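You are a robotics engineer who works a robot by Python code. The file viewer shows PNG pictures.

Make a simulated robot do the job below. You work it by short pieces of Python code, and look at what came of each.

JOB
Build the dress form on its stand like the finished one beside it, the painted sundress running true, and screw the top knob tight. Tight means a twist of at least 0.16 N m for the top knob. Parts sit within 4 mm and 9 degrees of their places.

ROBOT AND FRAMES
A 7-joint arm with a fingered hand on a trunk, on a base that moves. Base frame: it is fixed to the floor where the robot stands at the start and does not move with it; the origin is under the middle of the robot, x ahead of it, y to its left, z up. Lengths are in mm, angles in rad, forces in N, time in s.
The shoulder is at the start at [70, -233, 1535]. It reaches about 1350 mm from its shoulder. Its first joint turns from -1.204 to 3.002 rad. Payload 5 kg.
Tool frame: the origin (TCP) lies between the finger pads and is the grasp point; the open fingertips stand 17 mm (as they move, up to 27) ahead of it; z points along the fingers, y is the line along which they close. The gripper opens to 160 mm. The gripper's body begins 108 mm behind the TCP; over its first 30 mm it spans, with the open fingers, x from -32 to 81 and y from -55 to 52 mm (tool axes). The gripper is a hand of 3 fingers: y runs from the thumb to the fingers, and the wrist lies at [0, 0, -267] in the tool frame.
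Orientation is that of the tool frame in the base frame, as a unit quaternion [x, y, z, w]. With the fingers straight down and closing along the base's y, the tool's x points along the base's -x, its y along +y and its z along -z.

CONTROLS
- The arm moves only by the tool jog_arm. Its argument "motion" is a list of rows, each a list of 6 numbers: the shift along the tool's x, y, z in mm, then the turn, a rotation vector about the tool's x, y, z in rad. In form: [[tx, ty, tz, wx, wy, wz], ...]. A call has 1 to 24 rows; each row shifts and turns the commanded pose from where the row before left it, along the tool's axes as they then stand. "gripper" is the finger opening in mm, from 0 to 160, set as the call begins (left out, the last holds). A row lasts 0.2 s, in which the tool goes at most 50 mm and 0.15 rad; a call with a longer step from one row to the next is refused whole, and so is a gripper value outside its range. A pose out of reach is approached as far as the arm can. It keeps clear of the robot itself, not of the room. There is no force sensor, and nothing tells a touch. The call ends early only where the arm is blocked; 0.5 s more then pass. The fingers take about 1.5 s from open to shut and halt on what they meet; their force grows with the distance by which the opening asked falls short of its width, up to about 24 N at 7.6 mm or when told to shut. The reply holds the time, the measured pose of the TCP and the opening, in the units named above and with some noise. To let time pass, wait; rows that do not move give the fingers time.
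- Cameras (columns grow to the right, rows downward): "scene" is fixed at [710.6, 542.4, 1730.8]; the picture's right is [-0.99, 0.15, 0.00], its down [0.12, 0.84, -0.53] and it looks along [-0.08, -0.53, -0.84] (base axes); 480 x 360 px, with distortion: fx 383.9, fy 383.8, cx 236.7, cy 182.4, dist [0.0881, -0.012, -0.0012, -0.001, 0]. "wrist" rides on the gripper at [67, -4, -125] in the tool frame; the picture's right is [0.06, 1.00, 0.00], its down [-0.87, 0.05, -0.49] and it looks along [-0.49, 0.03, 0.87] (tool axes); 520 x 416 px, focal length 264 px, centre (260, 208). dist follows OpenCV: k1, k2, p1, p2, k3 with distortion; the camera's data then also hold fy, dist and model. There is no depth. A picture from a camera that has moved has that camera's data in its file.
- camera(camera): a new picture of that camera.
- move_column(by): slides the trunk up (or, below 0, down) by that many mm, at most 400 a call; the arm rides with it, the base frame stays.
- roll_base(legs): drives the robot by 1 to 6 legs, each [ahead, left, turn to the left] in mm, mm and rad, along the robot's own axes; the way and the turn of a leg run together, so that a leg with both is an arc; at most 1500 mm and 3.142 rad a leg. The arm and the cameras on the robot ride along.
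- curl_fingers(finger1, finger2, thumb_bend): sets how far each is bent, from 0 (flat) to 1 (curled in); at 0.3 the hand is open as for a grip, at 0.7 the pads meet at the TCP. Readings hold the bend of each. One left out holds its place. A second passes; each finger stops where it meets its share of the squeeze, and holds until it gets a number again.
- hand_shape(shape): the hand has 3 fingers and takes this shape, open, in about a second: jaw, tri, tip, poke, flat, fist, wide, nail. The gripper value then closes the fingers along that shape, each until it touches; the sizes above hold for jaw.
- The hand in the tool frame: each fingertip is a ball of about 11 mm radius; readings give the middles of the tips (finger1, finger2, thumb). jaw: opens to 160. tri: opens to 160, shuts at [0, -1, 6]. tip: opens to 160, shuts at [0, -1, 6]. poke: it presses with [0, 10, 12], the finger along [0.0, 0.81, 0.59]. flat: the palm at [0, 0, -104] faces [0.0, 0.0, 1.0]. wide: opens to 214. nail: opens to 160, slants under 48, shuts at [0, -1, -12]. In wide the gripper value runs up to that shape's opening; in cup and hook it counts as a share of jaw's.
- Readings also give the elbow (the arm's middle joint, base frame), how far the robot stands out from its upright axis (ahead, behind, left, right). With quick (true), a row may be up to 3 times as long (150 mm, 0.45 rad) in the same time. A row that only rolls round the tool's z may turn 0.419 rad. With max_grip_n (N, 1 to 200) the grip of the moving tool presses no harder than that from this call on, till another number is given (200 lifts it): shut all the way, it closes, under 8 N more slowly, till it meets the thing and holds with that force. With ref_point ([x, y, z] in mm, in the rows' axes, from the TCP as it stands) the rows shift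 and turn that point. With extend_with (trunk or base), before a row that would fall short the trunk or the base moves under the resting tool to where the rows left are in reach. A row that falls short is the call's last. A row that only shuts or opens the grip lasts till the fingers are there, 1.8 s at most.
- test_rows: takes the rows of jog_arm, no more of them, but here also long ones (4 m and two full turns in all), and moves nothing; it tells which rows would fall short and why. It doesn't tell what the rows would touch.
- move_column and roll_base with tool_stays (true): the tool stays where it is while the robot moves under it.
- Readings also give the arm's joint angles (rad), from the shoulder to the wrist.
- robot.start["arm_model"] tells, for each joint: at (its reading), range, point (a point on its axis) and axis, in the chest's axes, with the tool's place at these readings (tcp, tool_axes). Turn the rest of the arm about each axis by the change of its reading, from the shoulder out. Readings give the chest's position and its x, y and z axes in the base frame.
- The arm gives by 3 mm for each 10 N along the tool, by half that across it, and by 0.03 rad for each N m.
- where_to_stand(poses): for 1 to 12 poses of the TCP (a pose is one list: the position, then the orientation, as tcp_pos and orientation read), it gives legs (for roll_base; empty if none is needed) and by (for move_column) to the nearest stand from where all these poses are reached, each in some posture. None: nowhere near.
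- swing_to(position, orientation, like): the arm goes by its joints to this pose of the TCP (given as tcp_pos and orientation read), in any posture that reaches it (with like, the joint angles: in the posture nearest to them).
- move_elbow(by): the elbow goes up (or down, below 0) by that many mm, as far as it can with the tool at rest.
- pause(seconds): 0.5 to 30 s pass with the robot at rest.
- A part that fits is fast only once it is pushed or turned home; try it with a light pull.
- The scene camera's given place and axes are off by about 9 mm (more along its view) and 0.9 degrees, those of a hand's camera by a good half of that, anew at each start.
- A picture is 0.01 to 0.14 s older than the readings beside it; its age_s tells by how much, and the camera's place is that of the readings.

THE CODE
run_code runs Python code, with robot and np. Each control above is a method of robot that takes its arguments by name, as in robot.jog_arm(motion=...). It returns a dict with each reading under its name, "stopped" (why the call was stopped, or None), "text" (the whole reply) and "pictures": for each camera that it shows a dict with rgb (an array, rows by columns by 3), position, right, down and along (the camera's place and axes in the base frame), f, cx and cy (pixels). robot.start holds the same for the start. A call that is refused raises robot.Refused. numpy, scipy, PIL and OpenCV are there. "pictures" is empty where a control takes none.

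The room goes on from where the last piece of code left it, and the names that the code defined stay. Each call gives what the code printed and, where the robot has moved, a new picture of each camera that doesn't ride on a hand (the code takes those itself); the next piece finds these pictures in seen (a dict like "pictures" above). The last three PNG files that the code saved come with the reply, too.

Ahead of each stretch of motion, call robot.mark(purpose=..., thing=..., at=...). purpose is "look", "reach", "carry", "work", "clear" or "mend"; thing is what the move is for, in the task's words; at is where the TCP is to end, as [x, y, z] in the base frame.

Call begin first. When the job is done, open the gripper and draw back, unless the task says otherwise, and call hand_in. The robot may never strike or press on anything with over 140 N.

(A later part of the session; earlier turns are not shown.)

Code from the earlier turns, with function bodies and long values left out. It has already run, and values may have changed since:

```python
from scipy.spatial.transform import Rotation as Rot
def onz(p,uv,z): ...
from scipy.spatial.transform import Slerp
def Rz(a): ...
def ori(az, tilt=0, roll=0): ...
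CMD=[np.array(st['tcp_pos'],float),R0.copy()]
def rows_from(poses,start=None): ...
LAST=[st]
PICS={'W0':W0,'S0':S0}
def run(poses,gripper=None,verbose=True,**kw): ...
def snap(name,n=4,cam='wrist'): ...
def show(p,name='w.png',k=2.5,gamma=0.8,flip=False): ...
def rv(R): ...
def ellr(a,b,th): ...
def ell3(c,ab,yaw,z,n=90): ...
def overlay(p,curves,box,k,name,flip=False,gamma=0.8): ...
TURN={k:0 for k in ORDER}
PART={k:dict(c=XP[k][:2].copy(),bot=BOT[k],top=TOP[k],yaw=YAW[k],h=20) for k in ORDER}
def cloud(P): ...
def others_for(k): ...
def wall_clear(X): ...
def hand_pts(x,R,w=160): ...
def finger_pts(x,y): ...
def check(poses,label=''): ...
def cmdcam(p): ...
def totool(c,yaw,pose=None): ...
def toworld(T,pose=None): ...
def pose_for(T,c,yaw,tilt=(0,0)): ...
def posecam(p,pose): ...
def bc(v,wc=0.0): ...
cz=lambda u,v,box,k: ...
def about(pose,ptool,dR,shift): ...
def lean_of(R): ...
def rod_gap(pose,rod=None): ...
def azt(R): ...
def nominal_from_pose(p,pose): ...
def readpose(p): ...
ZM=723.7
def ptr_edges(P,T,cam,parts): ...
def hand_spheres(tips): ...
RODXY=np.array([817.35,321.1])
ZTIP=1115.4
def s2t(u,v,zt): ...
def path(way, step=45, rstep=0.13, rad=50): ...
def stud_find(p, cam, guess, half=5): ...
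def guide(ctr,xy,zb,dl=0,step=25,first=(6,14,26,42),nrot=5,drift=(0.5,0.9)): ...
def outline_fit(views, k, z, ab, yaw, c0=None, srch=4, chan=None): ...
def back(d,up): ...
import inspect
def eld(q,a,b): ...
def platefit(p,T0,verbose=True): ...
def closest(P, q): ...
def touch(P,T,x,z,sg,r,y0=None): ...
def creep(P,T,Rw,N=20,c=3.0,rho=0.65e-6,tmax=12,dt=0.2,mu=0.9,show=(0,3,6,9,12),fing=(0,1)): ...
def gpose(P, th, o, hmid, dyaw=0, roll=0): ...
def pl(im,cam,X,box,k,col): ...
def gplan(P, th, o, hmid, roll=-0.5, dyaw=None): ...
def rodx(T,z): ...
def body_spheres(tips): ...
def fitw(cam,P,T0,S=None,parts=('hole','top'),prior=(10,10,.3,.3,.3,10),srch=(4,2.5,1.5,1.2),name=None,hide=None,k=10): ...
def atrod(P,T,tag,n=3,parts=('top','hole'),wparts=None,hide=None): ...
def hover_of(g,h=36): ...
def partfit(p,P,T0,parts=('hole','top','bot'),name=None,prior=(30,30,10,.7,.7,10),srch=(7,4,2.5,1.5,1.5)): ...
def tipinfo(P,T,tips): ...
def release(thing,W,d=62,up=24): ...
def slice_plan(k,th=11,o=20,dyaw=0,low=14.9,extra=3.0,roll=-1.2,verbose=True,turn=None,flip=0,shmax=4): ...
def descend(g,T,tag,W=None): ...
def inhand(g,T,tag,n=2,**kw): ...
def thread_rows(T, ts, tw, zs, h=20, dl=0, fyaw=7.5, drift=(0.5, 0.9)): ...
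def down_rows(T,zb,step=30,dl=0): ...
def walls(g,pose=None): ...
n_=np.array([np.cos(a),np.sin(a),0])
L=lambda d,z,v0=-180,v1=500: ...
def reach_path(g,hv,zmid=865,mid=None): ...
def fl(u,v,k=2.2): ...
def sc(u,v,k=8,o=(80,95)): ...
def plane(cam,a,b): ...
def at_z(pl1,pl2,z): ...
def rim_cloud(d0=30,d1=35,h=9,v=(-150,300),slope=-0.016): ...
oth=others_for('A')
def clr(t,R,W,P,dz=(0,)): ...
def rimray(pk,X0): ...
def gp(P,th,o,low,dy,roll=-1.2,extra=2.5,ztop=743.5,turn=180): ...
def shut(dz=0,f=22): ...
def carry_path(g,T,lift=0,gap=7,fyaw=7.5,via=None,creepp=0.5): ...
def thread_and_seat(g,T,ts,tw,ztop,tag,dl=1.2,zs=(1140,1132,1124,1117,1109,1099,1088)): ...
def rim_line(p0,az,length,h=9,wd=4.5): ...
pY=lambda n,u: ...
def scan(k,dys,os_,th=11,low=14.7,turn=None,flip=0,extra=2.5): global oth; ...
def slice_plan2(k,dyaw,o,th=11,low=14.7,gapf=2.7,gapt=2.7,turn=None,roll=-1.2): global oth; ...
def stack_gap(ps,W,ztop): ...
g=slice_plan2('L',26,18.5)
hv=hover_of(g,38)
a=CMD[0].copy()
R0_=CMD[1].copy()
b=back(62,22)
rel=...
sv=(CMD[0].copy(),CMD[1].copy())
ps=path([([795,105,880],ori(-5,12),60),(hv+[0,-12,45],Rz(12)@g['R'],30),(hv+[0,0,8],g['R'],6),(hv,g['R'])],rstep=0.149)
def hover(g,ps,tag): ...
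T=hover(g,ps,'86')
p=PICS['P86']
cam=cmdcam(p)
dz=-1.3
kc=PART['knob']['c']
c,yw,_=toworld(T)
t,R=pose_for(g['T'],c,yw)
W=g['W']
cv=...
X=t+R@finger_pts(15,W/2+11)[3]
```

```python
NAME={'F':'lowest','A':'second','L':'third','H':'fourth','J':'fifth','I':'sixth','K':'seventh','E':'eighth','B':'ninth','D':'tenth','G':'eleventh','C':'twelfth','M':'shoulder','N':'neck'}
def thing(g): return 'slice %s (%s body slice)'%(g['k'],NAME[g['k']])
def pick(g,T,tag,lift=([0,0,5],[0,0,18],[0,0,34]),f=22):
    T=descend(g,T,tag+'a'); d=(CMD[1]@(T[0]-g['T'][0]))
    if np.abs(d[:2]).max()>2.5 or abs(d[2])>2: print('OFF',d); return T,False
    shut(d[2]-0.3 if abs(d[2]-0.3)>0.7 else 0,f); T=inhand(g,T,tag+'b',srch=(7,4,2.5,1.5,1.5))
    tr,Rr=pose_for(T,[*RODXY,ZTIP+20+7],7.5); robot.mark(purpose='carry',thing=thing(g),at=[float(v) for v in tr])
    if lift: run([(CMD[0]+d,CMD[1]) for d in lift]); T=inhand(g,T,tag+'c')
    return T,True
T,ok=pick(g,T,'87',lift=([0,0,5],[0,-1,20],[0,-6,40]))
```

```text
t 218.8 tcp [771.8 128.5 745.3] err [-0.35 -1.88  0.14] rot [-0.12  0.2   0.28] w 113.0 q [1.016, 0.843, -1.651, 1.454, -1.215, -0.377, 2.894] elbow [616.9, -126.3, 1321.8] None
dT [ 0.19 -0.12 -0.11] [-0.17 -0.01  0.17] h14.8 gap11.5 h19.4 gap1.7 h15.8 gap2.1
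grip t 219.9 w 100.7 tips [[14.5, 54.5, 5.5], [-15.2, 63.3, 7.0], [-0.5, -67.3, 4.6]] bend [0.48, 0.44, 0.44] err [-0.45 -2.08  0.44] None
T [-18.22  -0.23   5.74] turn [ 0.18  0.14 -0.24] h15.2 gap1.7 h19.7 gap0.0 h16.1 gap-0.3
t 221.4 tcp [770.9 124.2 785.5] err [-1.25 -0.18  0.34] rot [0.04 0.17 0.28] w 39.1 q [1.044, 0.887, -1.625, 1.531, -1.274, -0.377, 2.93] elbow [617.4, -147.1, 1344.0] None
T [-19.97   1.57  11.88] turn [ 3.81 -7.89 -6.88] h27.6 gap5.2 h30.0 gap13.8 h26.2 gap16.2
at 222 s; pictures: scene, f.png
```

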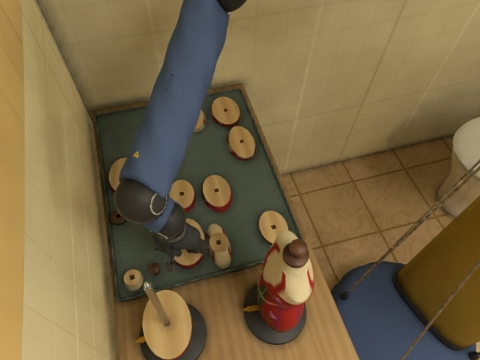

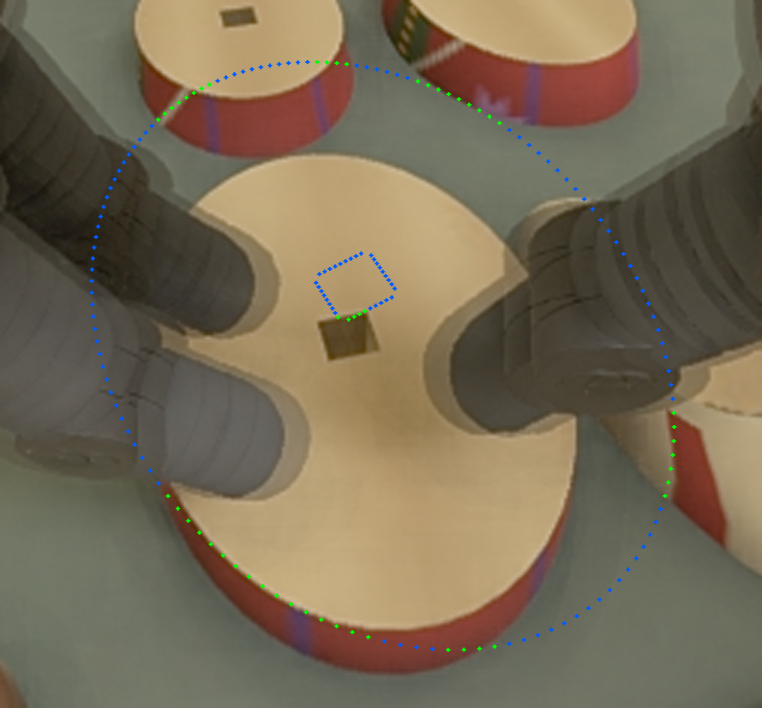

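```python
p=snap('P88',4); p['read']['fingertips']=[[15,11,6],[-15,11,6],[0,-12,5]]
T=partfit(p,g['P'],totool([767,107,743],-180),parts=('top','bot','hole'),name='f.png',srch=(12,9,6,4,2.5,1.5,1.5),prior=(30,30,2,.3,.3,20)); print(toworld(T)); show(p,'w.png',2,0.6,flip=True)
for k in('P68','P77','P80','P87b','P59','P52'): print(k,PICS[k]['read']['time_s'],PICS[k]['read']['width'],PICS[k]['read']['bend'])
```

```text
(array([770.38,  92.6 , 737.84]), np.float64(-173.25399038149843), array([19.52,  7.29]))
P68 167.7 92.0 [0.5, 0.46, 0.46]
P77 190.8 102.9 [0.44, 0.46, 0.44]
P80 196.9 90.9 [0.48, 0.46, 0.47]
P87b 219.9 100.7 [0.48, 0.44, 0.44]
P59 132.9 85.2 [0.51, 0.48, 0.48]
P52 122.0 90.7 [0.48, 0.48, 0.48]
at 223 s; pictures: f.png, w.png
```

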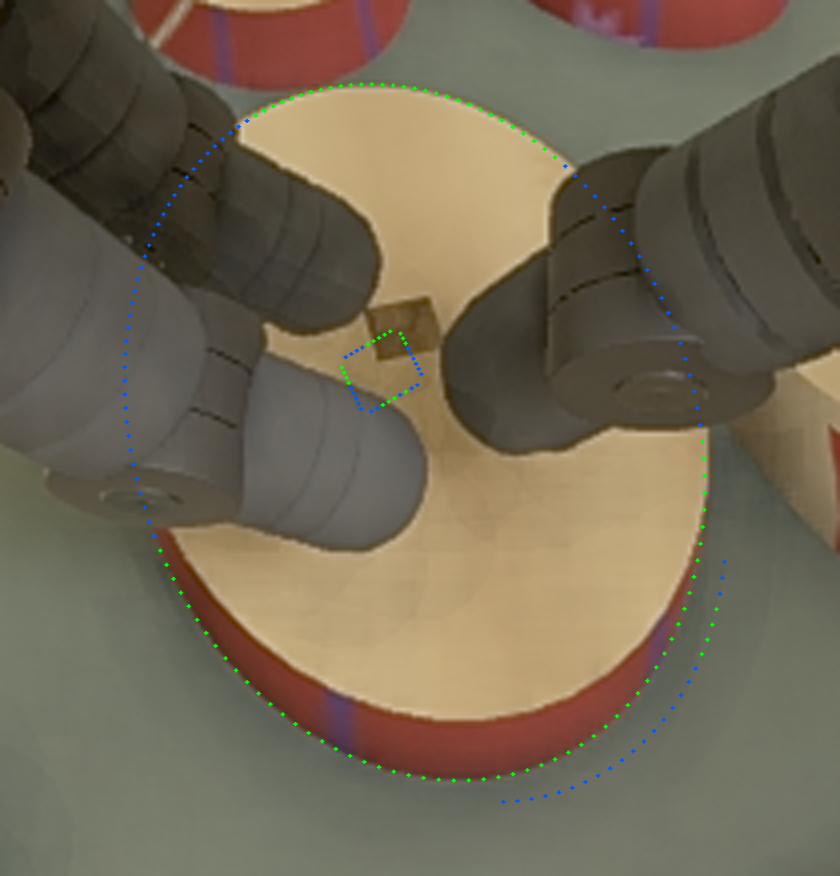

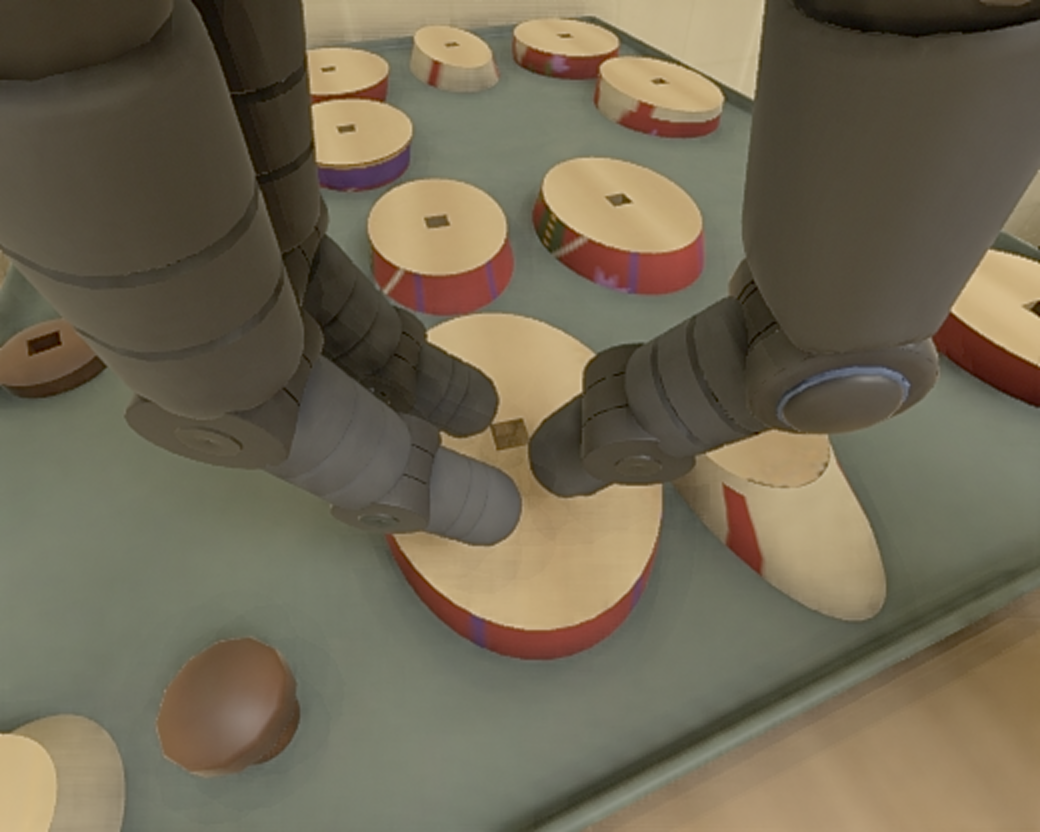

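```python
cam=cmdcam(p); c0=np.ravel(onz(cam,fl(510,434,2),742.6)); print(c0)
T=partfit(p,g['P'],totool(c0,-184),parts=('top','bot','hole'),name='f.png',srch=(5,4,2.5,1.5,1.5),prior=(30,30,2,.3,.3,20)); c,yw,_=toworld(T); print(toworld(T))
PART['L']=dict(PART['L'],c=c[:2],yaw=yw%360-180); print(PART['L'])
scan('L',(-16,-10,-5,0,5,10),(20,))
```

```text
[764.6   88.12 742.6 ]
(array([764.65,  87.47, 741.97]), np.float64(179.65324342455696), array([0.07, 0.26]))
{'c': array([764.65,  87.47]), 'bot': (73.1, 52.3), 'top': (70.9, 50.2), 'yaw': np.float64(-0.3467565754430382), 'h': 20}
-16 20 az -74 W 105 own [4.1 2.5 3. ] other [  7.1  20.8 -11.5] rim [52.  81.6 85.3] wall 133 r0.39
-10 20 az -80 W 105 own [5.2 2.5 3.6] other [  5.7  25.9 -11.7] rim [58.5 88.4 78.6] wall 132 r0.33
-5 20 az -85 W 106 own [6.1 2.5 4.2] other [  6.5  30.8 -11.6] rim [64.1 94.1 72.9] wall 130 r0.29
0 20 az -90 W 106 own [7.1 2.5 4.7] other [  8.8  36.  -11.4] rim [69.9 99.7 67.3] wall 128 r0.28
5 20 az -95 W 108 own [8.1 2.5 5.3] other [ 12.6  41.5 -11.6] rim [ 76.  105.3  61.7] wall 126 r0.32
10 20 az -100 W 110 own [9.1 2.5 6. ] other [ 17.4  47.2 -11.5] rim [ 82.2 110.8  56.1] wall 124 r0.36
at 223 s; pictures: f.png
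```

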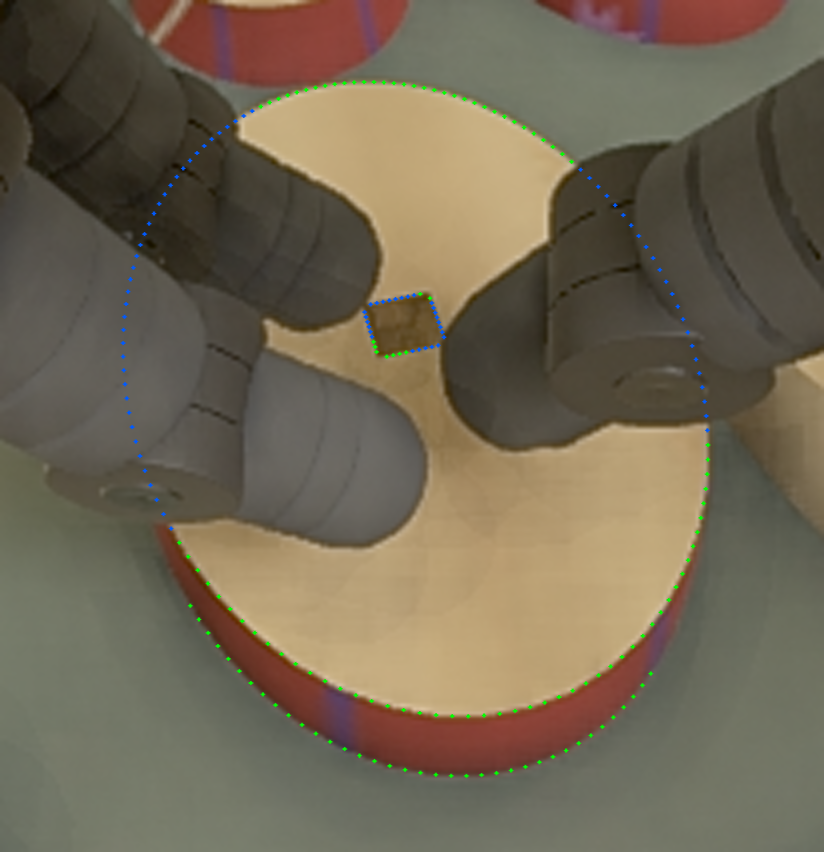

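```python
PART['knob']['top']=(15,15); L0=dict(PART['L'])
scan('L',(-34,-38,-42),(0,4))
for c_,yw_,dy in[((790,76),34,-4),((788,74),30,-6),((792,72),30,-4),((795,70),25,-4)]:
    PART['L']=dict(L0,c=np.array(c_,float),yaw=yw_); gg=slice_plan2('L',dy,20,gapf=4,gapt=4); print('    L-others %.1f'%oth.query(cloud(PART['L']))[0].min())
PART['L']=L0
```

```text
-34 0 az -56 W 122 own [2.5 9.4 5.9] other [14.6 17.7  1.6] rim [ 51.1  78.1 128.3] wall 131 r0.33
-34 4 az -56 W 121 own [2.5 8.2 5.2] other [15.4 15.8 -0.2] rim [ 47.5  74.4 124.1] wall 133 r0.37
-38 0 az -52 W 125 own [2.5 9.8 6.2] other [16.4 14.3  4.3] rim [ 46.7  72.7 133.5] wall 132 r0.34
-38 4 az -52 W 123 own [2.5 8.6 5.4] other [17.9 13.   2.4] rim [ 43.2  69.2 129.3] wall 133 r0.39
-42 0 az -48 W 128 own [ 2.5 10.2  6.4] other [18.8 11.4  7.2] rim [ 42.3  67.2 138.7] wall 132 r0.36
-42 4 az -48 W 126 own [2.5 8.9 5.6] other [20.8 10.8  5.1] rim [ 39.   63.8 134.4] wall 134 r0.41
L az -52 W 106.7 sh 1.0 own [7.7 4.  3.7] other 7.3 rim [47.  72.8] wall 122.5 [ 6.8  7.4 15.9] h14.9 gap7.7 h20.6 gap4.0 h16.1 gap3.9 [-41.68   1.31]
    L-others 20.9
L az -54 W 106.6 sh 0.9 own [7.3 4.  3.7] other 7.4 rim [49.9 76.2] wall 123.1 [ 6.9 10.7 13.8] h14.9 gap7.3 h20.6 gap4.0 h16.1 gap3.9 [-41.68   1.11]
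    L-others 20.3
L az -56 W 106.7 sh 1.0 own [7.7 4.  3.7] other 2.7 rim [53.8 80.6] wall 118.1 [ 2.2 12.5 16.2] h14.9 gap7.7 h20.6 gap4.0 h16.1 gap3.9 [-41.68   1.31]
    L-others 23.1
L az -61 W 106.7 sh 1.0 own [7.7 4.  3.7] other -1.4 rim [59.9 87.8] wall 112.0 [-1.9 18.1 16.6] h14.9 gap7.7 h20.6 gap4.0 h16.1 gap3.9 [-41.68   1.31]
    L-others 20.7
at 223 s; pictures: none, as the robot has not moved
```

```python
gd=slice_plan2('L',-40,1,low=15.0,gapf=3.5,gapt=3.5); t,R=pose_for(gd['T'],c+[0,0,.5],yw)
a=CMD[0].copy(); ps=path([(t+[0,0,36],R,8),(t+[0,0,5],R,3),(t,R)],step=14,rstep=0.146)
print([ (q[0].round(),round(azt(q[1])[0])) for q in ps],stack_gap(ps,gd['W'],850))
if check(ps):
    robot.mark(purpose='mend',thing=thing(g),at=[float(v) for v in t])
    r=run(ps,gripper=gd['W'],max_grip_n=200); T=inhand(gd,gd['T'],'89',srch=(7,4,2.5,1.5,1.5)); show(PICS['P89'],'w.png',2,0.6,flip=True)
```

```text
L az -50 W 124.1 sh 2.0 own [ 3.5 10.6  3.2] other 6.0 rim [43.2 68.6] wall 131.6 [16.4 10.8  6.5] h15.4 gap3.5 h21.1 gap10.6 h16.2 gap3.3 [-22.33   0.81]
[(array([772., 122., 785.]), -105), (array([771., 117., 784.]), -97), (array([770., 113., 784.]), -89), (array([768., 108., 783.]), -81), (array([767., 103., 783.]), -73), (array([766.,  99., 782.]), -65), (array([765.,  95., 781.]), -58), (array([765.,  91., 778.]), -50), (array([764.,  90., 765.]), -50), (array([764.,  90., 752.]), -50), (array([764.,  90., 745.]), -50)] (46, 82)
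 n 11 err 0.0 arm clear [150. 107.  89.] hand-model 126 swing 110..116 marg [1.89 1.29 0.78 0.83 0.2  1.49 0.13] qend [ 1.05  0.98 -1.79  1.63 -0.96 -0.51  1.86]
    every row is in reach
t 225.3 tcp [763.7  88.3 745.3] err [-0.68 -1.64  0.18] rot [-0.05  0.3  -0.19] w 123.0 q [1.047, 0.974, -1.792, 1.628, -0.96, -0.513, 1.864] elbow [595.5, -188.9, 1359.3] None
T [-1.34 -0.52  2.58] turn [-0.21 -0.18 -0.04] h14.6 gap1.8 h20.3 gap8.7 h15.8 gap3.9
at 225 s; pictures: scene, f.png, w.png
```

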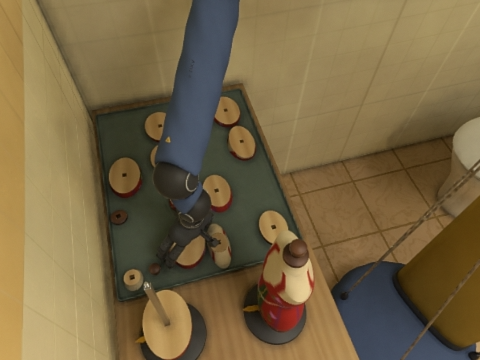

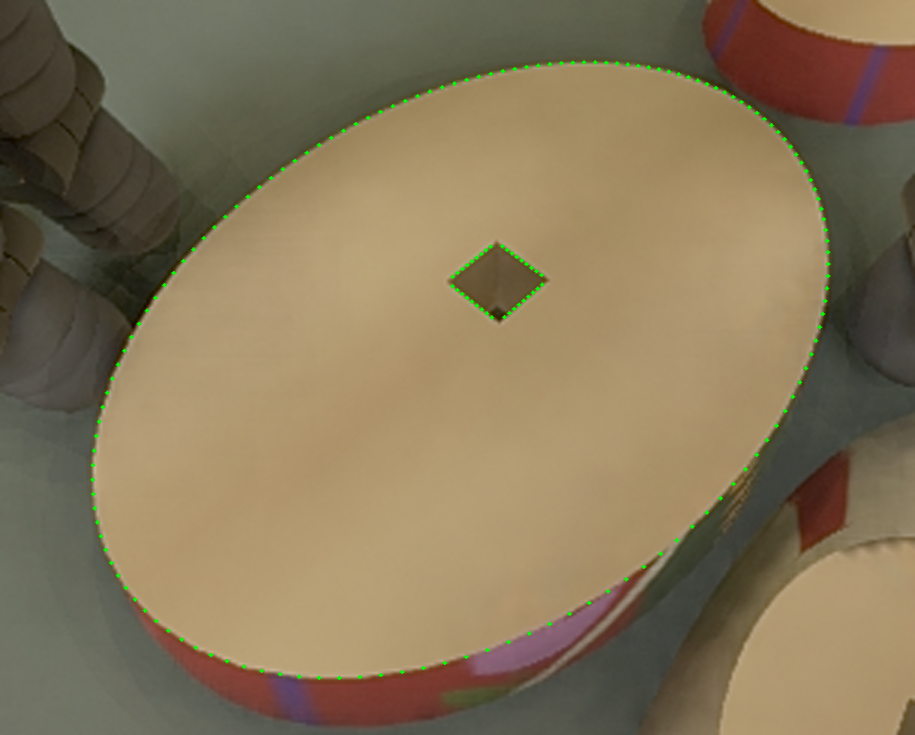

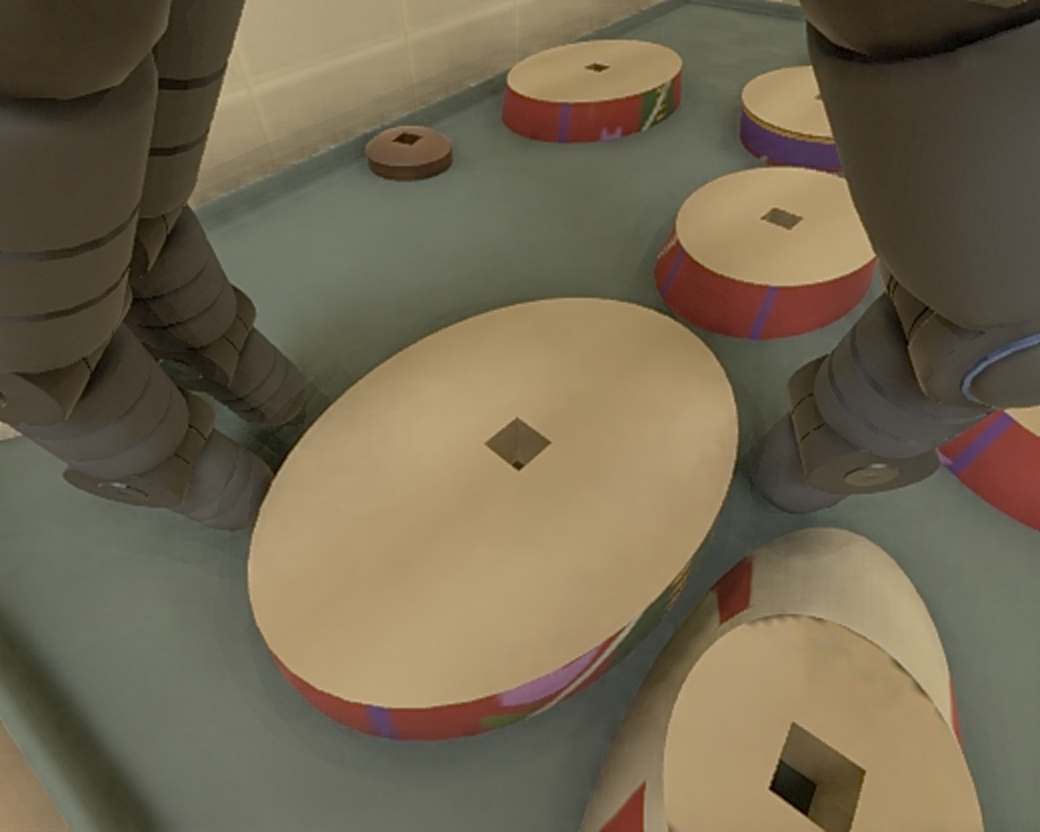

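```python
def shut(dz=0,f=22,n=6):
    r=run([(CMD[0]+[0,0,dz],CMD[1])]*n,gripper=0,max_grip_n=f); print(r['fingertips']); return r
shut(0,12,4); T=inhand(gd,T,'90',srch=(7,4,2.5,1.5,1.5))
c,yw,_=toworld(T); cg=np.array([788.,69.,c[2]]); dyw=(31-yw)%180; print(c,yw,dyw)
ps=[]
for s_,u in((.15,.01),(.5,.12),(.8,.33),(.95,.57),(1,.8),(1,.95),(1,1)):
    R=Rz(dyw*u)@CMD[1]; ps.append((c+(cg-c)*s_-R@T[0],R))
print([min(np.hypot(*((t+R@np.array(tp))[:2]-kc)) for tp in LAST[0]['fingertips']).round() for t,R in ps])
assert 15<dyw<36
run(ps); T=inhand(gd,T,'91',srch=(8,5,2.5,1.5,1.5)); print(toworld(T))
```

```text
t 227.0 tcp [763.6  88.4 745.3] err [-0.78 -1.54  0.18] rot [-0.05  0.3  -0.19] w 105.8 q [1.047, 0.976, -1.792, 1.628, -0.958, -0.515, 1.862] elbow [595.5, -188.9, 1359.3] None
[[14.9, 66.2, 6.0], [-15.0, 55.8, 6.2], [-0.2, -69.5, 4.9]]
T [-1.18 -3.65  2.53] turn [-0.23 -0.2  -0.44] h14.8 gap-1.0 h20.1 gap-2.9 h16.3 gap-3.1
[762.67  86.37 742.79] -179.8738767610544 30.87387676105439
[np.float64(46.0), np.float64(42.0), np.float64(42.0), np.float64(46.0), np.float64(48.0), np.float64(48.0), np.float64(48.0)]
t 228.9 tcp [787.1  72.8 745.8] err [-0.54 -0.14  0.68] rot [-0.17  0.29 -0.21] w 102.8 q [1.101, 1.03, -1.89, 1.628, -0.771, -0.454, 1.236] elbow [590.5, -211.7, 1384.7] None
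T [-1.07 -3.22  2.83] turn [-0.28 -0.2  -0.94] h14.1 gap-2.1 h20.3 gap-3.8 h16.1 gap-3.1
(array([788.1 ,  69.43, 742.48]), np.float64(-148.50348043494157), array([-0.24, -0.02]))
at 229 s; pictures: scene, f.png
```

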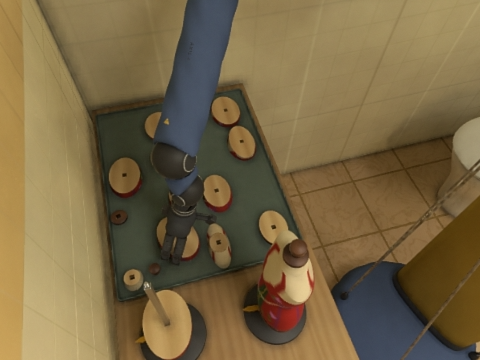

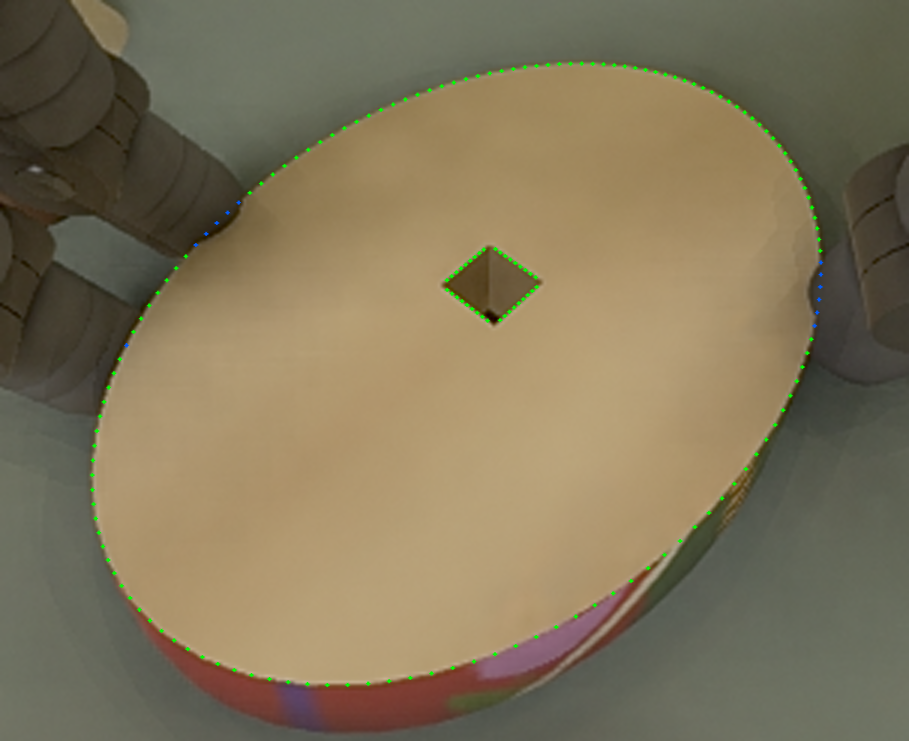

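```python
c,yw,_=toworld(T); PART['L']=dict(L0,c=c[:2],yaw=yw+180)
g=slice_plan2('L',-7,19,low=14.4,gapf=5.5,gapt=10); t,R=pose_for(g['T'],c,yw); W=g['W']
a=CMD[0].copy(); R0_=CMD[1].copy(); sl=Slerp([0,1],Rot.from_matrix([R0_,R])); ps=[(a+(t-a)*v-R0_[:,1]*e,sl(s).as_matrix()) for s,v,e in((0,0,1.5),(.15,.08,2),(.39,.3,1.5),(.63,.58,1),(.85,.85,0),(1,1,0))]
for q in ps: print(clr(q[0]+[0,0,1],q[1],W,PART['L']))
```

```text
L az -52 W 114.4 sh -1.5 own [8.3 5.5 9.5] other 10.7 rim [52.9 78.6] wall 125.2 [10.2 13.8 14.9] h14.6 gap8.3 h20.4 gap5.5 h15.6 gap9.7 [-40.66   3.38]
own [-0.7  6.8 -1.6] other 8.2 rim [47.8 61.8] wall 136.8
own [0.6 7.1 0.3] other 10.8 rim [48.9 65. ] wall 133.5
own [3.9 8.  2.3] other 9.7 rim [49.2 68.5] wall 129.6
own [6.4 7.8 4.9] other 10.4 rim [49.9 72. ] wall 127.3
own [8.2 7.  7.3] other 11.8 rim [50.8 75.2] wall 126.0
own [8.3 5.5 9.5] other 10.7 rim [52.9 78.6] wall 125.2
at 229 s; pictures: none, as the robot has not moved
```

```python
robot.mark(purpose='mend',thing=thing(g),at=[float(v) for v in t])
run(ps,gripper=W,max_grip_n=200); T=inhand(g,g['T'],'92',srch=(7,4,2.5,1.5,1.5)); d=CMD[1]@(T[0]-g['T'][0]); print(d)
assert abs(d[2])<2 and np.abs(d[:2]).max()<4
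shut(d[2] if abs(d[2])>.7 else 0,22,6); T=inhand(g,T,'93',srch=(9,6,4,2.5,1.5,1.5))
```

```text
t 230.6 tcp [773.1  83.4 746.7] err [-1.57 -0.98  2.25] rot [ 0.24  0.12 -0.14] w 114.5 q [1.056, 0.977, -1.796, 1.611, -0.953, -0.497, 1.866] elbow [596.0, -190.1, 1360.8] None
T [-20.02  -1.64   6.08] turn [ 0.21 -0.45  1.5 ] h14.7 gap10.0 h19.7 gap7.6 h16.2 gap7.8
[-1.65 -2.28 -0.21]
t 233.1 tcp [772.9  83.6 746.9] err [-1.77 -0.78  2.45] rot [ 0.12  0.18 -0.05] w 89.0 q [1.056, 0.977, -1.796, 1.611, -0.955, -0.496, 1.864] elbow [595.2, -189.5, 1361.2] None
[[15.0, 52.2, 6.3], [-14.9, 55.8, 5.8], [0.7, -59.3, 5.0]]
T [-20.81  -3.39   6.3 ] turn [ 0.03 -0.42  0.95] h14.4 gap-2.6 h20.5 gap-2.5 h16.3 gap-3.5
at 233 s; pictures: scene, f.png
```

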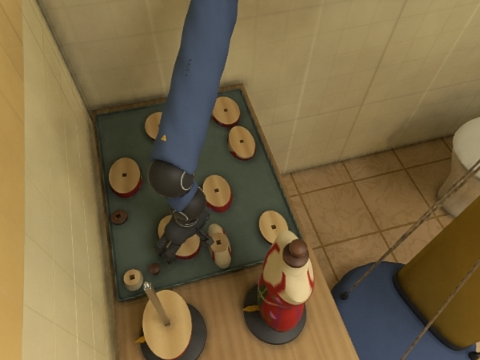

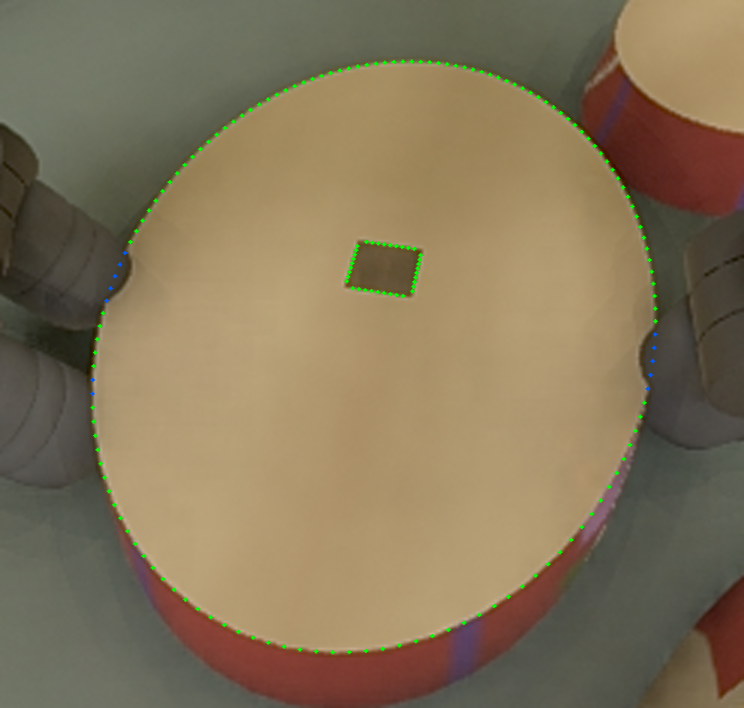

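```python
tr,Rr=pose_for(T,[*RODXY,ZTIP+20+7],7.5); robot.mark(purpose='carry',thing=thing(g),at=[float(v) for v in tr])
T1=T; run([(CMD[0]+d,CMD[1]) for d in([0,0,5],[0,0,20],[0,-2,42])]); T=inhand(g,T,'94')
ps=carry_path(g,T,via=(785,110)); print(stack_gap(ps[:-3],g['w'],850)); ok=check(ps)
```

```text
t 234.3 tcp [774.3  81.5 788. ] err [-0.37 -0.88  1.55] rot [-0.09  0.02  0.05] w 89.0 q [1.091, 1.018, -1.766, 1.681, -1.03, -0.503, 1.899] elbow [592.3, -205.1, 1379.9] None
T [-20.87  -3.36   6.53] turn [-0.06 -0.47  0.89] h14.6 gap-2.6 h20.6 gap-2.5 h16.6 gap-3.4
carry n 21 rod gap 15.0 model gap 108.0 hand-wall 63 end [105.4  11.1]
(79, 95)
 n 21 err 0.0 arm clear [ 81. 129. 158.] hand-model 137 swing 102..115 marg [1.33 1.32 0.78 0.53 0.12 1.51 1.17] qend [ 1.61  0.93 -1.7   1.78 -1.33  0.13 -0.59]
    every row is in reach
at 234 s; pictures: scene, f.png
```

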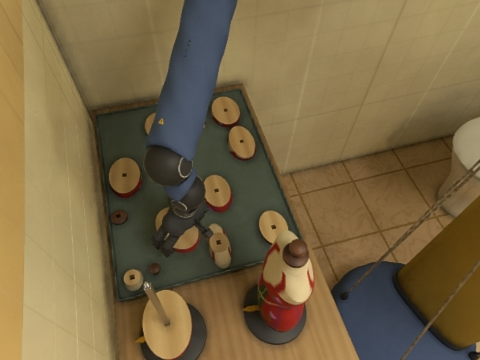

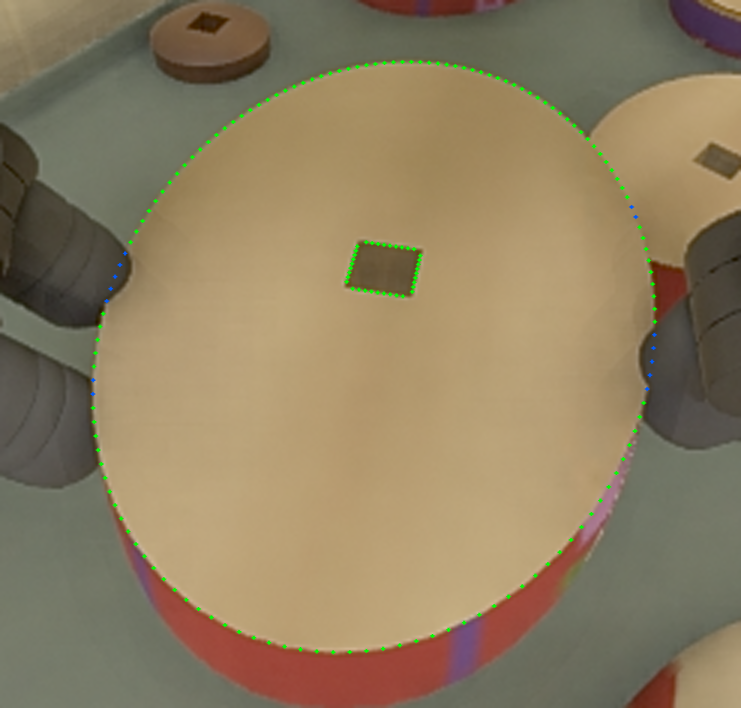

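```python
src=inspect.getsource(carry_path).replace('tr-u*70+[0,0,22]','tr-u*92+[0,0,24]'); exec(src); CARRY_SRC=src
ps=carry_path(g,T,via=(785,110),creepp=.2)
if check(ps):
    r=run(ps); T,ts,tw=atrod(g['P'],T,'95',n=2,wparts=('top','hole')); print(rodx(T,-104),tipinfo(g['P'],T,r['fingertips']))
```

```text
carry n 21 rod gap 42.0 model gap 108.0 hand-wall 63 end [105.4  10.8]
 n 21 err 0.0 arm clear [ 81. 129. 158.] hand-model 137 swing 102..115 marg [1.33 1.32 0.78 0.53 0.11 1.51 1.17] qend [ 1.61  0.93 -1.7   1.78 -1.33  0.12 -0.59]
    every row is in reach
Traceback (most recent call last):
  File "code159", line 4, in <module>
    r=run(ps); T,ts,tw=atrod(g['P'],T,'95',n=2,wparts=('top','hole')); print(rodx(T,-104),tipinfo(g['P'],T,r['fingertips']))
  File "code8", line 21, in run
    r=robot.jog_arm(motion=rows_from(ch),**a); LAST[0]=r
Refused: row 18 steps farther than a row can; nothing moved
at 234 s; pictures: scene
```

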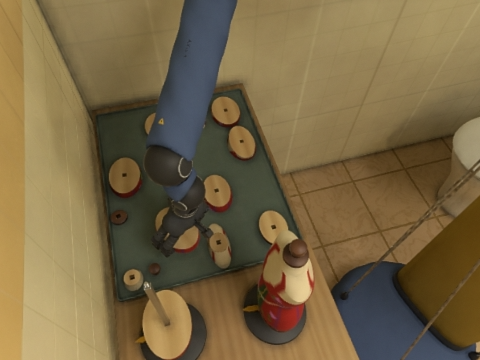

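```python
rw=np.array(rows_from(ps)); print(np.linalg.norm(rw[:,:3],axis=1).round(1),np.linalg.norm(rw[:,3:],axis=1).round(3))
_path0=path
def path(way,step=45,rstep=0.13,rad=50):
    for k in range(20):
        ps=_path0(way,step*.97**k,rstep*.97**k,rad); rw=np.array(rows_from(ps))
        if np.linalg.norm(rw[:,:3],axis=1).max()<49.5 and np.linalg.norm(rw[:,3:],axis=1).max()<0.1495: return ps
ps=carry_path(g,T,via=(785,110),creepp=.2)
r=run(ps); T,ts,tw=atrod(g['P'],T,'95',n=2,wparts=('top','hole')); print(rodx(T,-104),tipinfo(g['P'],T,r['fingertips']))
```

```text
[12.2 24.4 24.4 24.4 24.4 24.3 23.6 22.6 21.7 20.8 20.6 27.1 25.5 24.2 23.1 22.4 19.3 18.3 41.2 44.4 18.7] [0.07 0.14 0.14 0.14 0.14 0.14 0.14 0.14 0.14 0.14 0.14 0.14 0.14 0.14 0.14 0.14 0.14 0.16 0.08 0.1  0.01]
carry n 22 rod gap 39.0 model gap 108.0 hand-wall 63 end [105.4  10.8]
t 239.8 tcp [ 820.2  298.9 1148.2] err [ 0.11 -0.07  1.58] rot [-0.22 -0.05 -0.32] w 88.7 q [1.712, 0.913, -1.85, 1.798, -1.244, 0.154, -0.557] elbow [657.3, -140.2, 1582.9] None
T [-21.16  -3.44   6.8 ] | cmd (array([ 817.43,  321.12, 1143.83]), np.float64(7.592616283054481), array([-0.18, -0.24])) | read [ 817.27  321.13 1145.45] 7.4 [-0.18 -0.1 ]
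scene [ 818.49  320.34 1145.43] yaw 8.1 159 0.07 off rod: scene [ 1.14 -0.76] read [-0.08  0.03]
[-41.84  -1.1 ] h15.0 gap-4.0 h21.1 gap-2.4 h16.6 gap-3.4
at 240 s; pictures: scene, f.png, s.png
```

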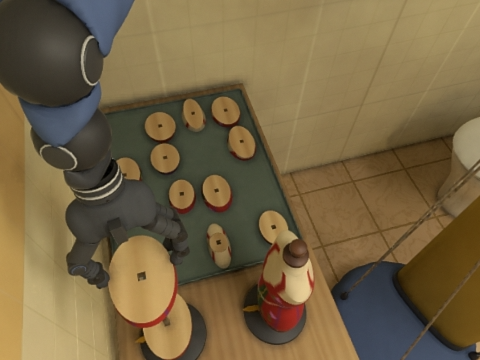

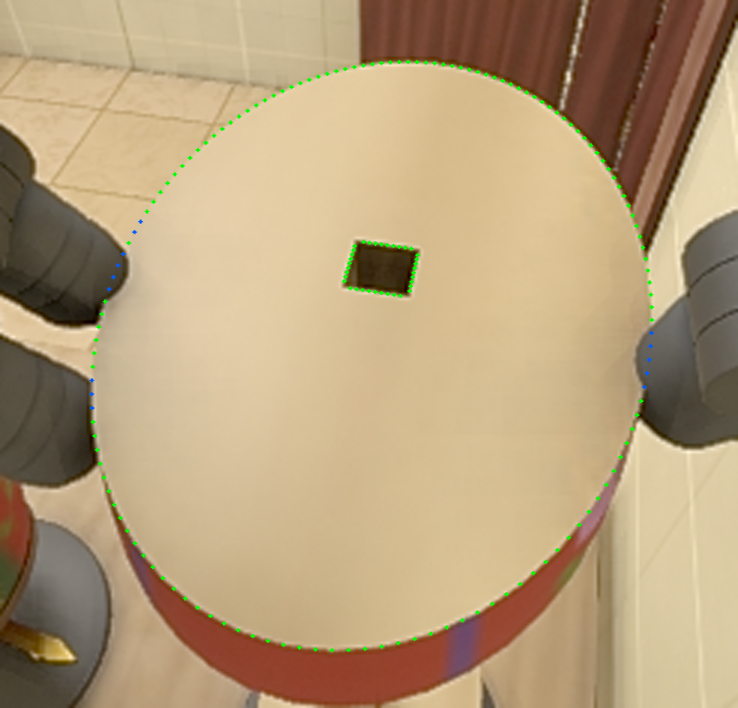

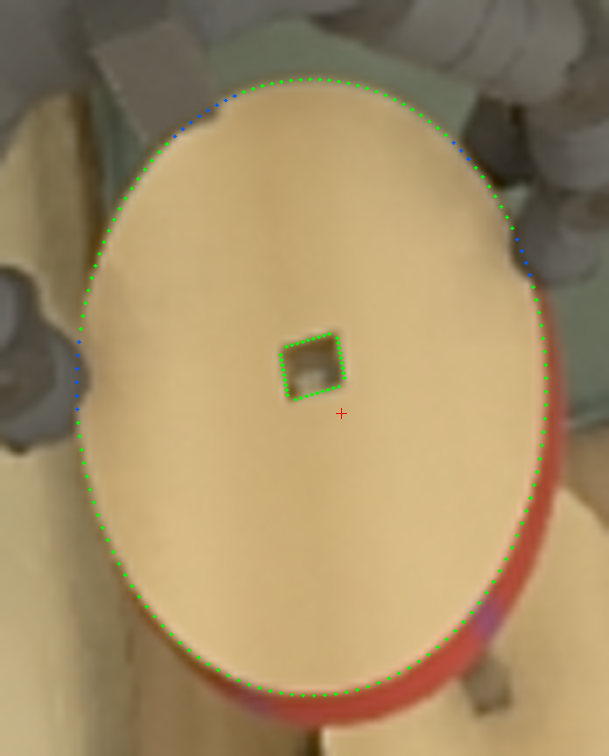

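```python
T,ok=thread_and_seat(g,T,ts,tw,870,'96',dl=2.0)
scan('H',(0,-6,-12,-18),(19,))
```

```text
t 241.7 tcp [ 822.   299.  1089.5] err [ 2.45 -0.37  0.25] rot [-0.19  0.07 -0.2 ] w 88.3 q [1.616, 0.899, -1.859, 1.761, -1.178, 0.094, -0.588] elbow [661.0, -133.9, 1557.7] None
T [-21.3   -3.26   6.89] turn [ 0.19 -0.56  0.76] h15.2 gap-4.1 h21.2 gap-2.5 h16.7 gap-3.2
 n 10 err 0.0 arm clear [ 80. 167.  25.] hand-model 125 swing 110..115 marg [1.37 1.21 0.64 0.76 0.31 1.91 2.26] qend [ 1.35  0.81 -1.93  1.54 -0.9   0.02 -0.74]
    every row is in reach
t 243.9 tcp [820.1 298.4 873.3] err [ 0.25 -1.42  0.35] rot [-0.05  0.14 -0.06] w 88.2 q [1.351, 0.822, -1.92, 1.552, -0.908, 0.019, -0.738] elbow [666.0, -96.8, 1442.1] None
T [-21.95  -3.33   7.78] turn [-0.22  0.1   0.05] h15.3 gap-3.6 h21.6 gap-2.3 h17.4 gap-3.0
seat (array([817.14, 321.63, 870.28]), np.float64(8.219513276633052), array([ 0.65, -1.31]))
0 19 az -89 W 99 own [6.4 2.4 4.3] other [ 75.1 103.6  29.2] rim [ -5.4   0.3 108.7] wall -2 r0.33
-6 19 az -83 W 98 own [5.2 2.4 3.6] other [68.2 97.6 24.9] rim [ -5.4   0.3 109.4] wall 1 r0.35
-12 19 az -77 W 98 own [4.1 2.4 2.9] other [61.6 91.4 21.3] rim [ -4.3   0.3 109.9] wall 2 r0.40
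-18 19 az -71 W 98 own [3.1 2.4 2.4] other [54.9 84.9 18.4] rim [ -1.8   0.3 110. ] wall 3 r0.46
at 244 s; pictures: scene, f.png
```

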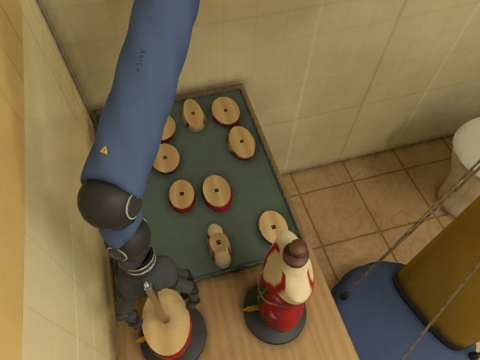

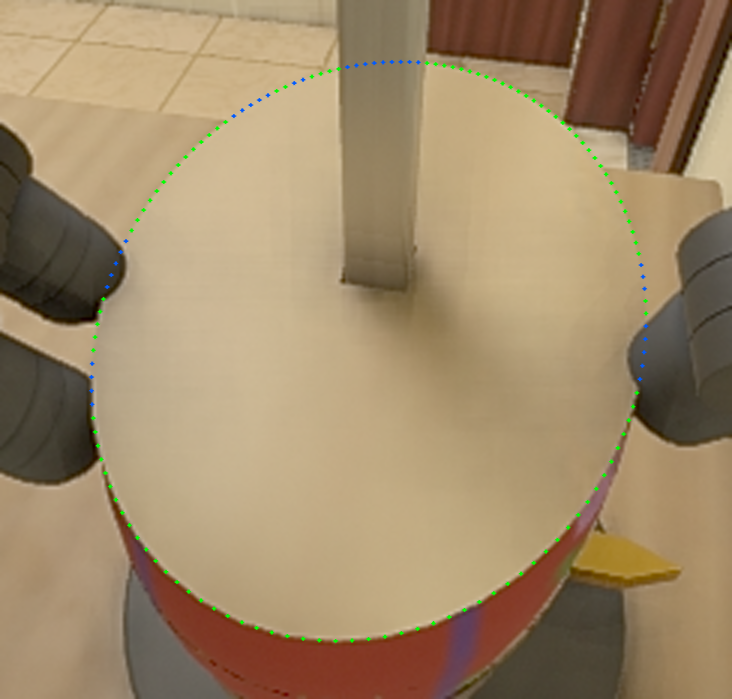

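```python
for k in 'HJI':
    P=PART[k]
    for th,o,low in[(11,19,14.2),(12.5,16,14.2),(14,13,14.2),(9,23,14.2),(0,0,14.5)]:
        gg=gplan(P,th,o,low+15*np.sin(np.radians(th))+.4-1.15,roll=-1.2,dyaw=-3); print(k,th,o,creep(P,gg['T'],gg['R'],N=22,c=.5,rho=.5e-6,show=(0,6,12)))
scan('H',(-22,-26,-30),(19,),low=16.8)
H0=dict(PART['H'])
for dn in(-10,-13,-16):
    PART['H']=dict(H0,c=H0['c']+dn*n_[:2]+[0,-3],yaw=H0['yaw']+2); print(dn); scan('H',(-4,-8),(17,),th=12,low=14.3)
PART['H']=H0
```

```text
H 11 19 t0 x0.0 z0.0 pitch0.0 roll0.0 yaw0.0 r0.32 | t6 x-0.4 z-0.7 pitch0.3 roll-0.1 yaw-0.1 r0.33 | t12 x-0.9 z-1.5 pitch0.7 roll-0.1 yaw-0.2 r0.33
H 12.5 16 t0 x0.0 z0.0 pitch0.0 roll0.0 yaw0.0 r0.30 | t6 x-0.3 z-0.7 pitch0.2 roll-0.1 yaw-0.1 r0.30 | t12 x-0.7 z-1.4 pitch0.5 roll-0.1 yaw-0.2 r0.31
H 14 13 t0 x0.0 z0.0 pitch0.0 roll0.0 yaw0.0 r0.28 | t6 x-0.2 z-0.7 pitch0.2 roll-0.1 yaw-0.1 r0.29 | t12 x-0.4 z-1.6 pitch0.9 roll-0.0 yaw-0.2 r0.43
H 9 23 t0 x0.0 z0.0 pitch0.0 roll0.0 yaw0.0 r0.36 | t6 x-0.6 z-0.9 pitch0.6 roll-0.1 yaw-0.1 r0.36 | t12 x-1.2 z-1.7 pitch1.1 roll-0.1 yaw-0.2 r0.37
H 0 0 t0 x0.0 z0.0 pitch0.0 roll0.0 yaw0.0 r0.23 | t6 x0.0 z-0.6 pitch-0.0 roll-0.1 yaw-0.1 r0.23 | t12 x0.0 z-1.3 pitch-0.0 roll-0.1 yaw-0.2 r0.23
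J 11 19 t0 x0.0 z0.0 pitch0.0 roll0.0 yaw0.0 r0.41 | t6 x-0.4 z-0.9 pitch0.0 roll-0.1 yaw-0.1 r0.41 | t12 x-0.9 z-1.8 pitch0.1 roll-0.1 yaw-0.2 r0.42
J 12.5 16 t0 x0.0 z0.0 pitch0.0 roll0.0 yaw0.0 r0.38 | t6 x-0.3 z-0.9 pitch-0.1 roll-0.1 yaw-0.1 r0.39 | t12 x-0.6 z-1.7 pitch-0.2 roll-0.1 yaw-0.2 r0.39
J 14 13 t0 x0.0 z0.0 pitch0.0 roll0.0 yaw0.0 r0.36 | t6 x-0.2 z-0.8 pitch-0.2 roll-0.1 yaw-0.1 r0.36 | t12 x-0.4 z-1.7 pitch-0.2 roll-0.1 yaw-0.2 r0.40
J 9 23 t0 x0.0 z0.0 pitch0.0 roll0.0 yaw0.0 r0.44 | t6 x-0.6 z-1.0 pitch0.2 roll-0.0 yaw-0.1 r0.45 | t12 x-1.2 z-2.0 pitch0.4 roll-0.1 yaw-0.2 r0.46
J 0 0 t0 x0.0 z0.0 pitch0.0 roll0.0 yaw0.0 r0.31 | t6 x0.0 z-0.9 pitch-0.0 roll-0.0 yaw-0.1 r0.31 | t12 x0.0 z-1.7 pitch-0.0 roll-0.1 yaw-0.2 r0.31
I 11 19 t0 x0.0 z0.0 pitch0.0 roll0.0 yaw0.0 r0.36 | t6 x-0.6 z-0.6 pitch-0.2 roll-0.1 yaw-0.1 r0.37 | t12 x-1.2 z-1.1 pitch-0.5 roll-0.1 yaw-0.3 r0.38
I 12.5 16 t0 x0.0 z0.0 pitch0.0 roll0.0 yaw0.0 r0.32 | t6 x-0.4 z-0.5 pitch-0.3 roll-0.1 yaw-0.1 r0.33 | t12 x-0.9 z-1.1 pitch-0.6 roll-0.1 yaw-0.3 r0.34
I 14 13 t0 x0.0 z0.0 pitch0.0 roll0.0 yaw0.0 r0.29 | t6 x-0.3 z-0.5 pitch-0.4 roll-0.1 yaw-0.1 r0.30 | t12 x-0.6 z-1.2 pitch-0.4 roll-0.0 yaw-0.3 r0.33
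I 9 23 t0 x0.0 z0.0 pitch0.0 roll0.0 yaw0.0 r0.41 | t6 x-0.8 z-0.6 pitch-0.1 roll-0.0 yaw-0.1 r0.43 | t12 x-1.6 z-1.2 pitch-0.2 roll-0.1 yaw-0.3 r0.44
I 0 0 t0 x0.0 z0.0 pitch0.0 roll0.0 yaw0.0 r0.22 | t6 x0.0 z-0.6 pitch-0.0 roll-0.0 yaw-0.1 r0.22 | t12 x0.0 z-1.2 pitch-0.0 roll-0.1 yaw-0.2 r0.21
-22 19 az -67 W 98 own [2.5 2.4 2.1] other [50.9 80.8 17.4] rim [  1.4   0.6 109.7] wall 5 r0.49
-26 19 az -63 W 99 own [2.4 2.8 2.2] other [46.7 76.3 15.7] rim [  3.7   0.3 109.9] wall 6 r0.53
-30 19 az -59 W 101 own [2.4 3.2 2.3] other [42.6 71.7 14.3] rim [  6.2   0.1 110. ] wall 7 r0.57
-10
-4 17 az -83 W 99 own [5.  2.4 3.5] other [ 71.1 100.8  13.1] rim [  1.    1.8 120.2] wall 12 r0.32
-8 17 az -79 W 98 own [4.2 2.4 3. ] other [66.5 96.5 10.7] rim [  3.    1.7 120.4] wall 12 r0.35
-13
-4 17 az -83 W 99 own [5.  2.4 3.5] other [ 70.7 100.5  10.5] rim [  3.8   4.7 123.2] wall 15 r0.32
-8 17 az -79 W 98 own [4.2 2.4 3. ] other [66.1 96.1  8. ] rim [  5.8   4.6 123.4] wall 15 r0.35
-16
-4 17 az -83 W 99 own [5.  2.4 3.5] other [ 70.3 100.2   7.9] rim [  6.6   7.6 126.2] wall 18 r0.32
-8 17 az -79 W 98 own [4.2 2.4 3. ] other [65.8 95.8  5.4] rim [  8.7   7.6 126.4] wall 18 r0.35
at 244 s; pictures: none, as the robot has not moved
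```

```python
gd=slice_plan2('H',-24,16,th=12.5,low=16.3,gapf=3,gapt=3); hv=hover_of(gd,34); walls(gd)
release(thing(g),106); g=gd
ps=reach_path(g,hv,zmid=880,mid=(840,20)); print(len(ps),'far wall',min((wall_clear(hand_pts(t,R,g['W']))[1]).min() for t,R in ps)-10,stack_gap(ps,106,870))
if check(ps):
    robot.mark(purpose='reach',thing=thing(g),at=[float(v) for v in g['t']])
    def hover(g,ps,tag,W=None):
        run(ps,gripper=W); p=snap('P'+tag,4)
        T=partfit(p,g['P'],totool([*g['P']['c'],742],g['yaw']),parts=g['parts'],name='f.png'); print(toworld(T),g['P']['c'],g['yaw']); show(p,'w.png',2,0.6,flip=True)
        return (T[0]+CMD[1].T@np.array([0,0,.5]),T[1])
    g['parts']=('hole','top','bot'); T=hover(g,ps,'97',g['W'])
```

```text
H az -65 W 101.1 sh 0.3 own [2.9 4.2 2.5] other 15.1 rim [0.6 2.5] wall 3.9 [50.8 80.6 15.6] h16.4 gap2.9 h22.9 gap4.2 h18.1 gap2.8 [-40.68  -0.15]
   right wall 306 far wall 9 tip centres to far wall [ 41.  32. 154.] right [371. 343. 319.]
t 246.7 tcp [835.2 237.3 897.8] err [-0.94 -2.7   0.85] rot [ 0.04  0.07 -0.07] w 105.0 q [1.379, 0.911, -1.916, 1.564, -0.935, 0.056, -0.81] elbow [651.5, -140.9, 1462.7] None
22 far wall 7.7854591914580915 (32, 64)
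 n 22 err 0.0 arm clear [ 69. 210. 104.] hand-model 152 swing 114..122 marg [1.6  1.33 0.66 0.82 0.49 1.69 1.38] qend [ 1.05  1.07 -1.68  1.18 -0.94 -0.24  1.62]
    every row is in reach
t 252.1 tcp [ 924.2 -146.6  782.6] err [-2.   -1.29  0.83] rot [ 0.02  0.33 -0.26] w 100.4 q [1.056, 1.084, -1.674, 1.199, -0.962, -0.25, 1.637] elbow [573.4, -238.7, 1385.2] None
(array([ 933.37, -160.91,  743.39]), np.float64(-178.07393755834894), array([-0.44,  0.02])) [ 931.48 -161.86] -178.6
at 252 s; pictures: scene, f.png, w.png
```

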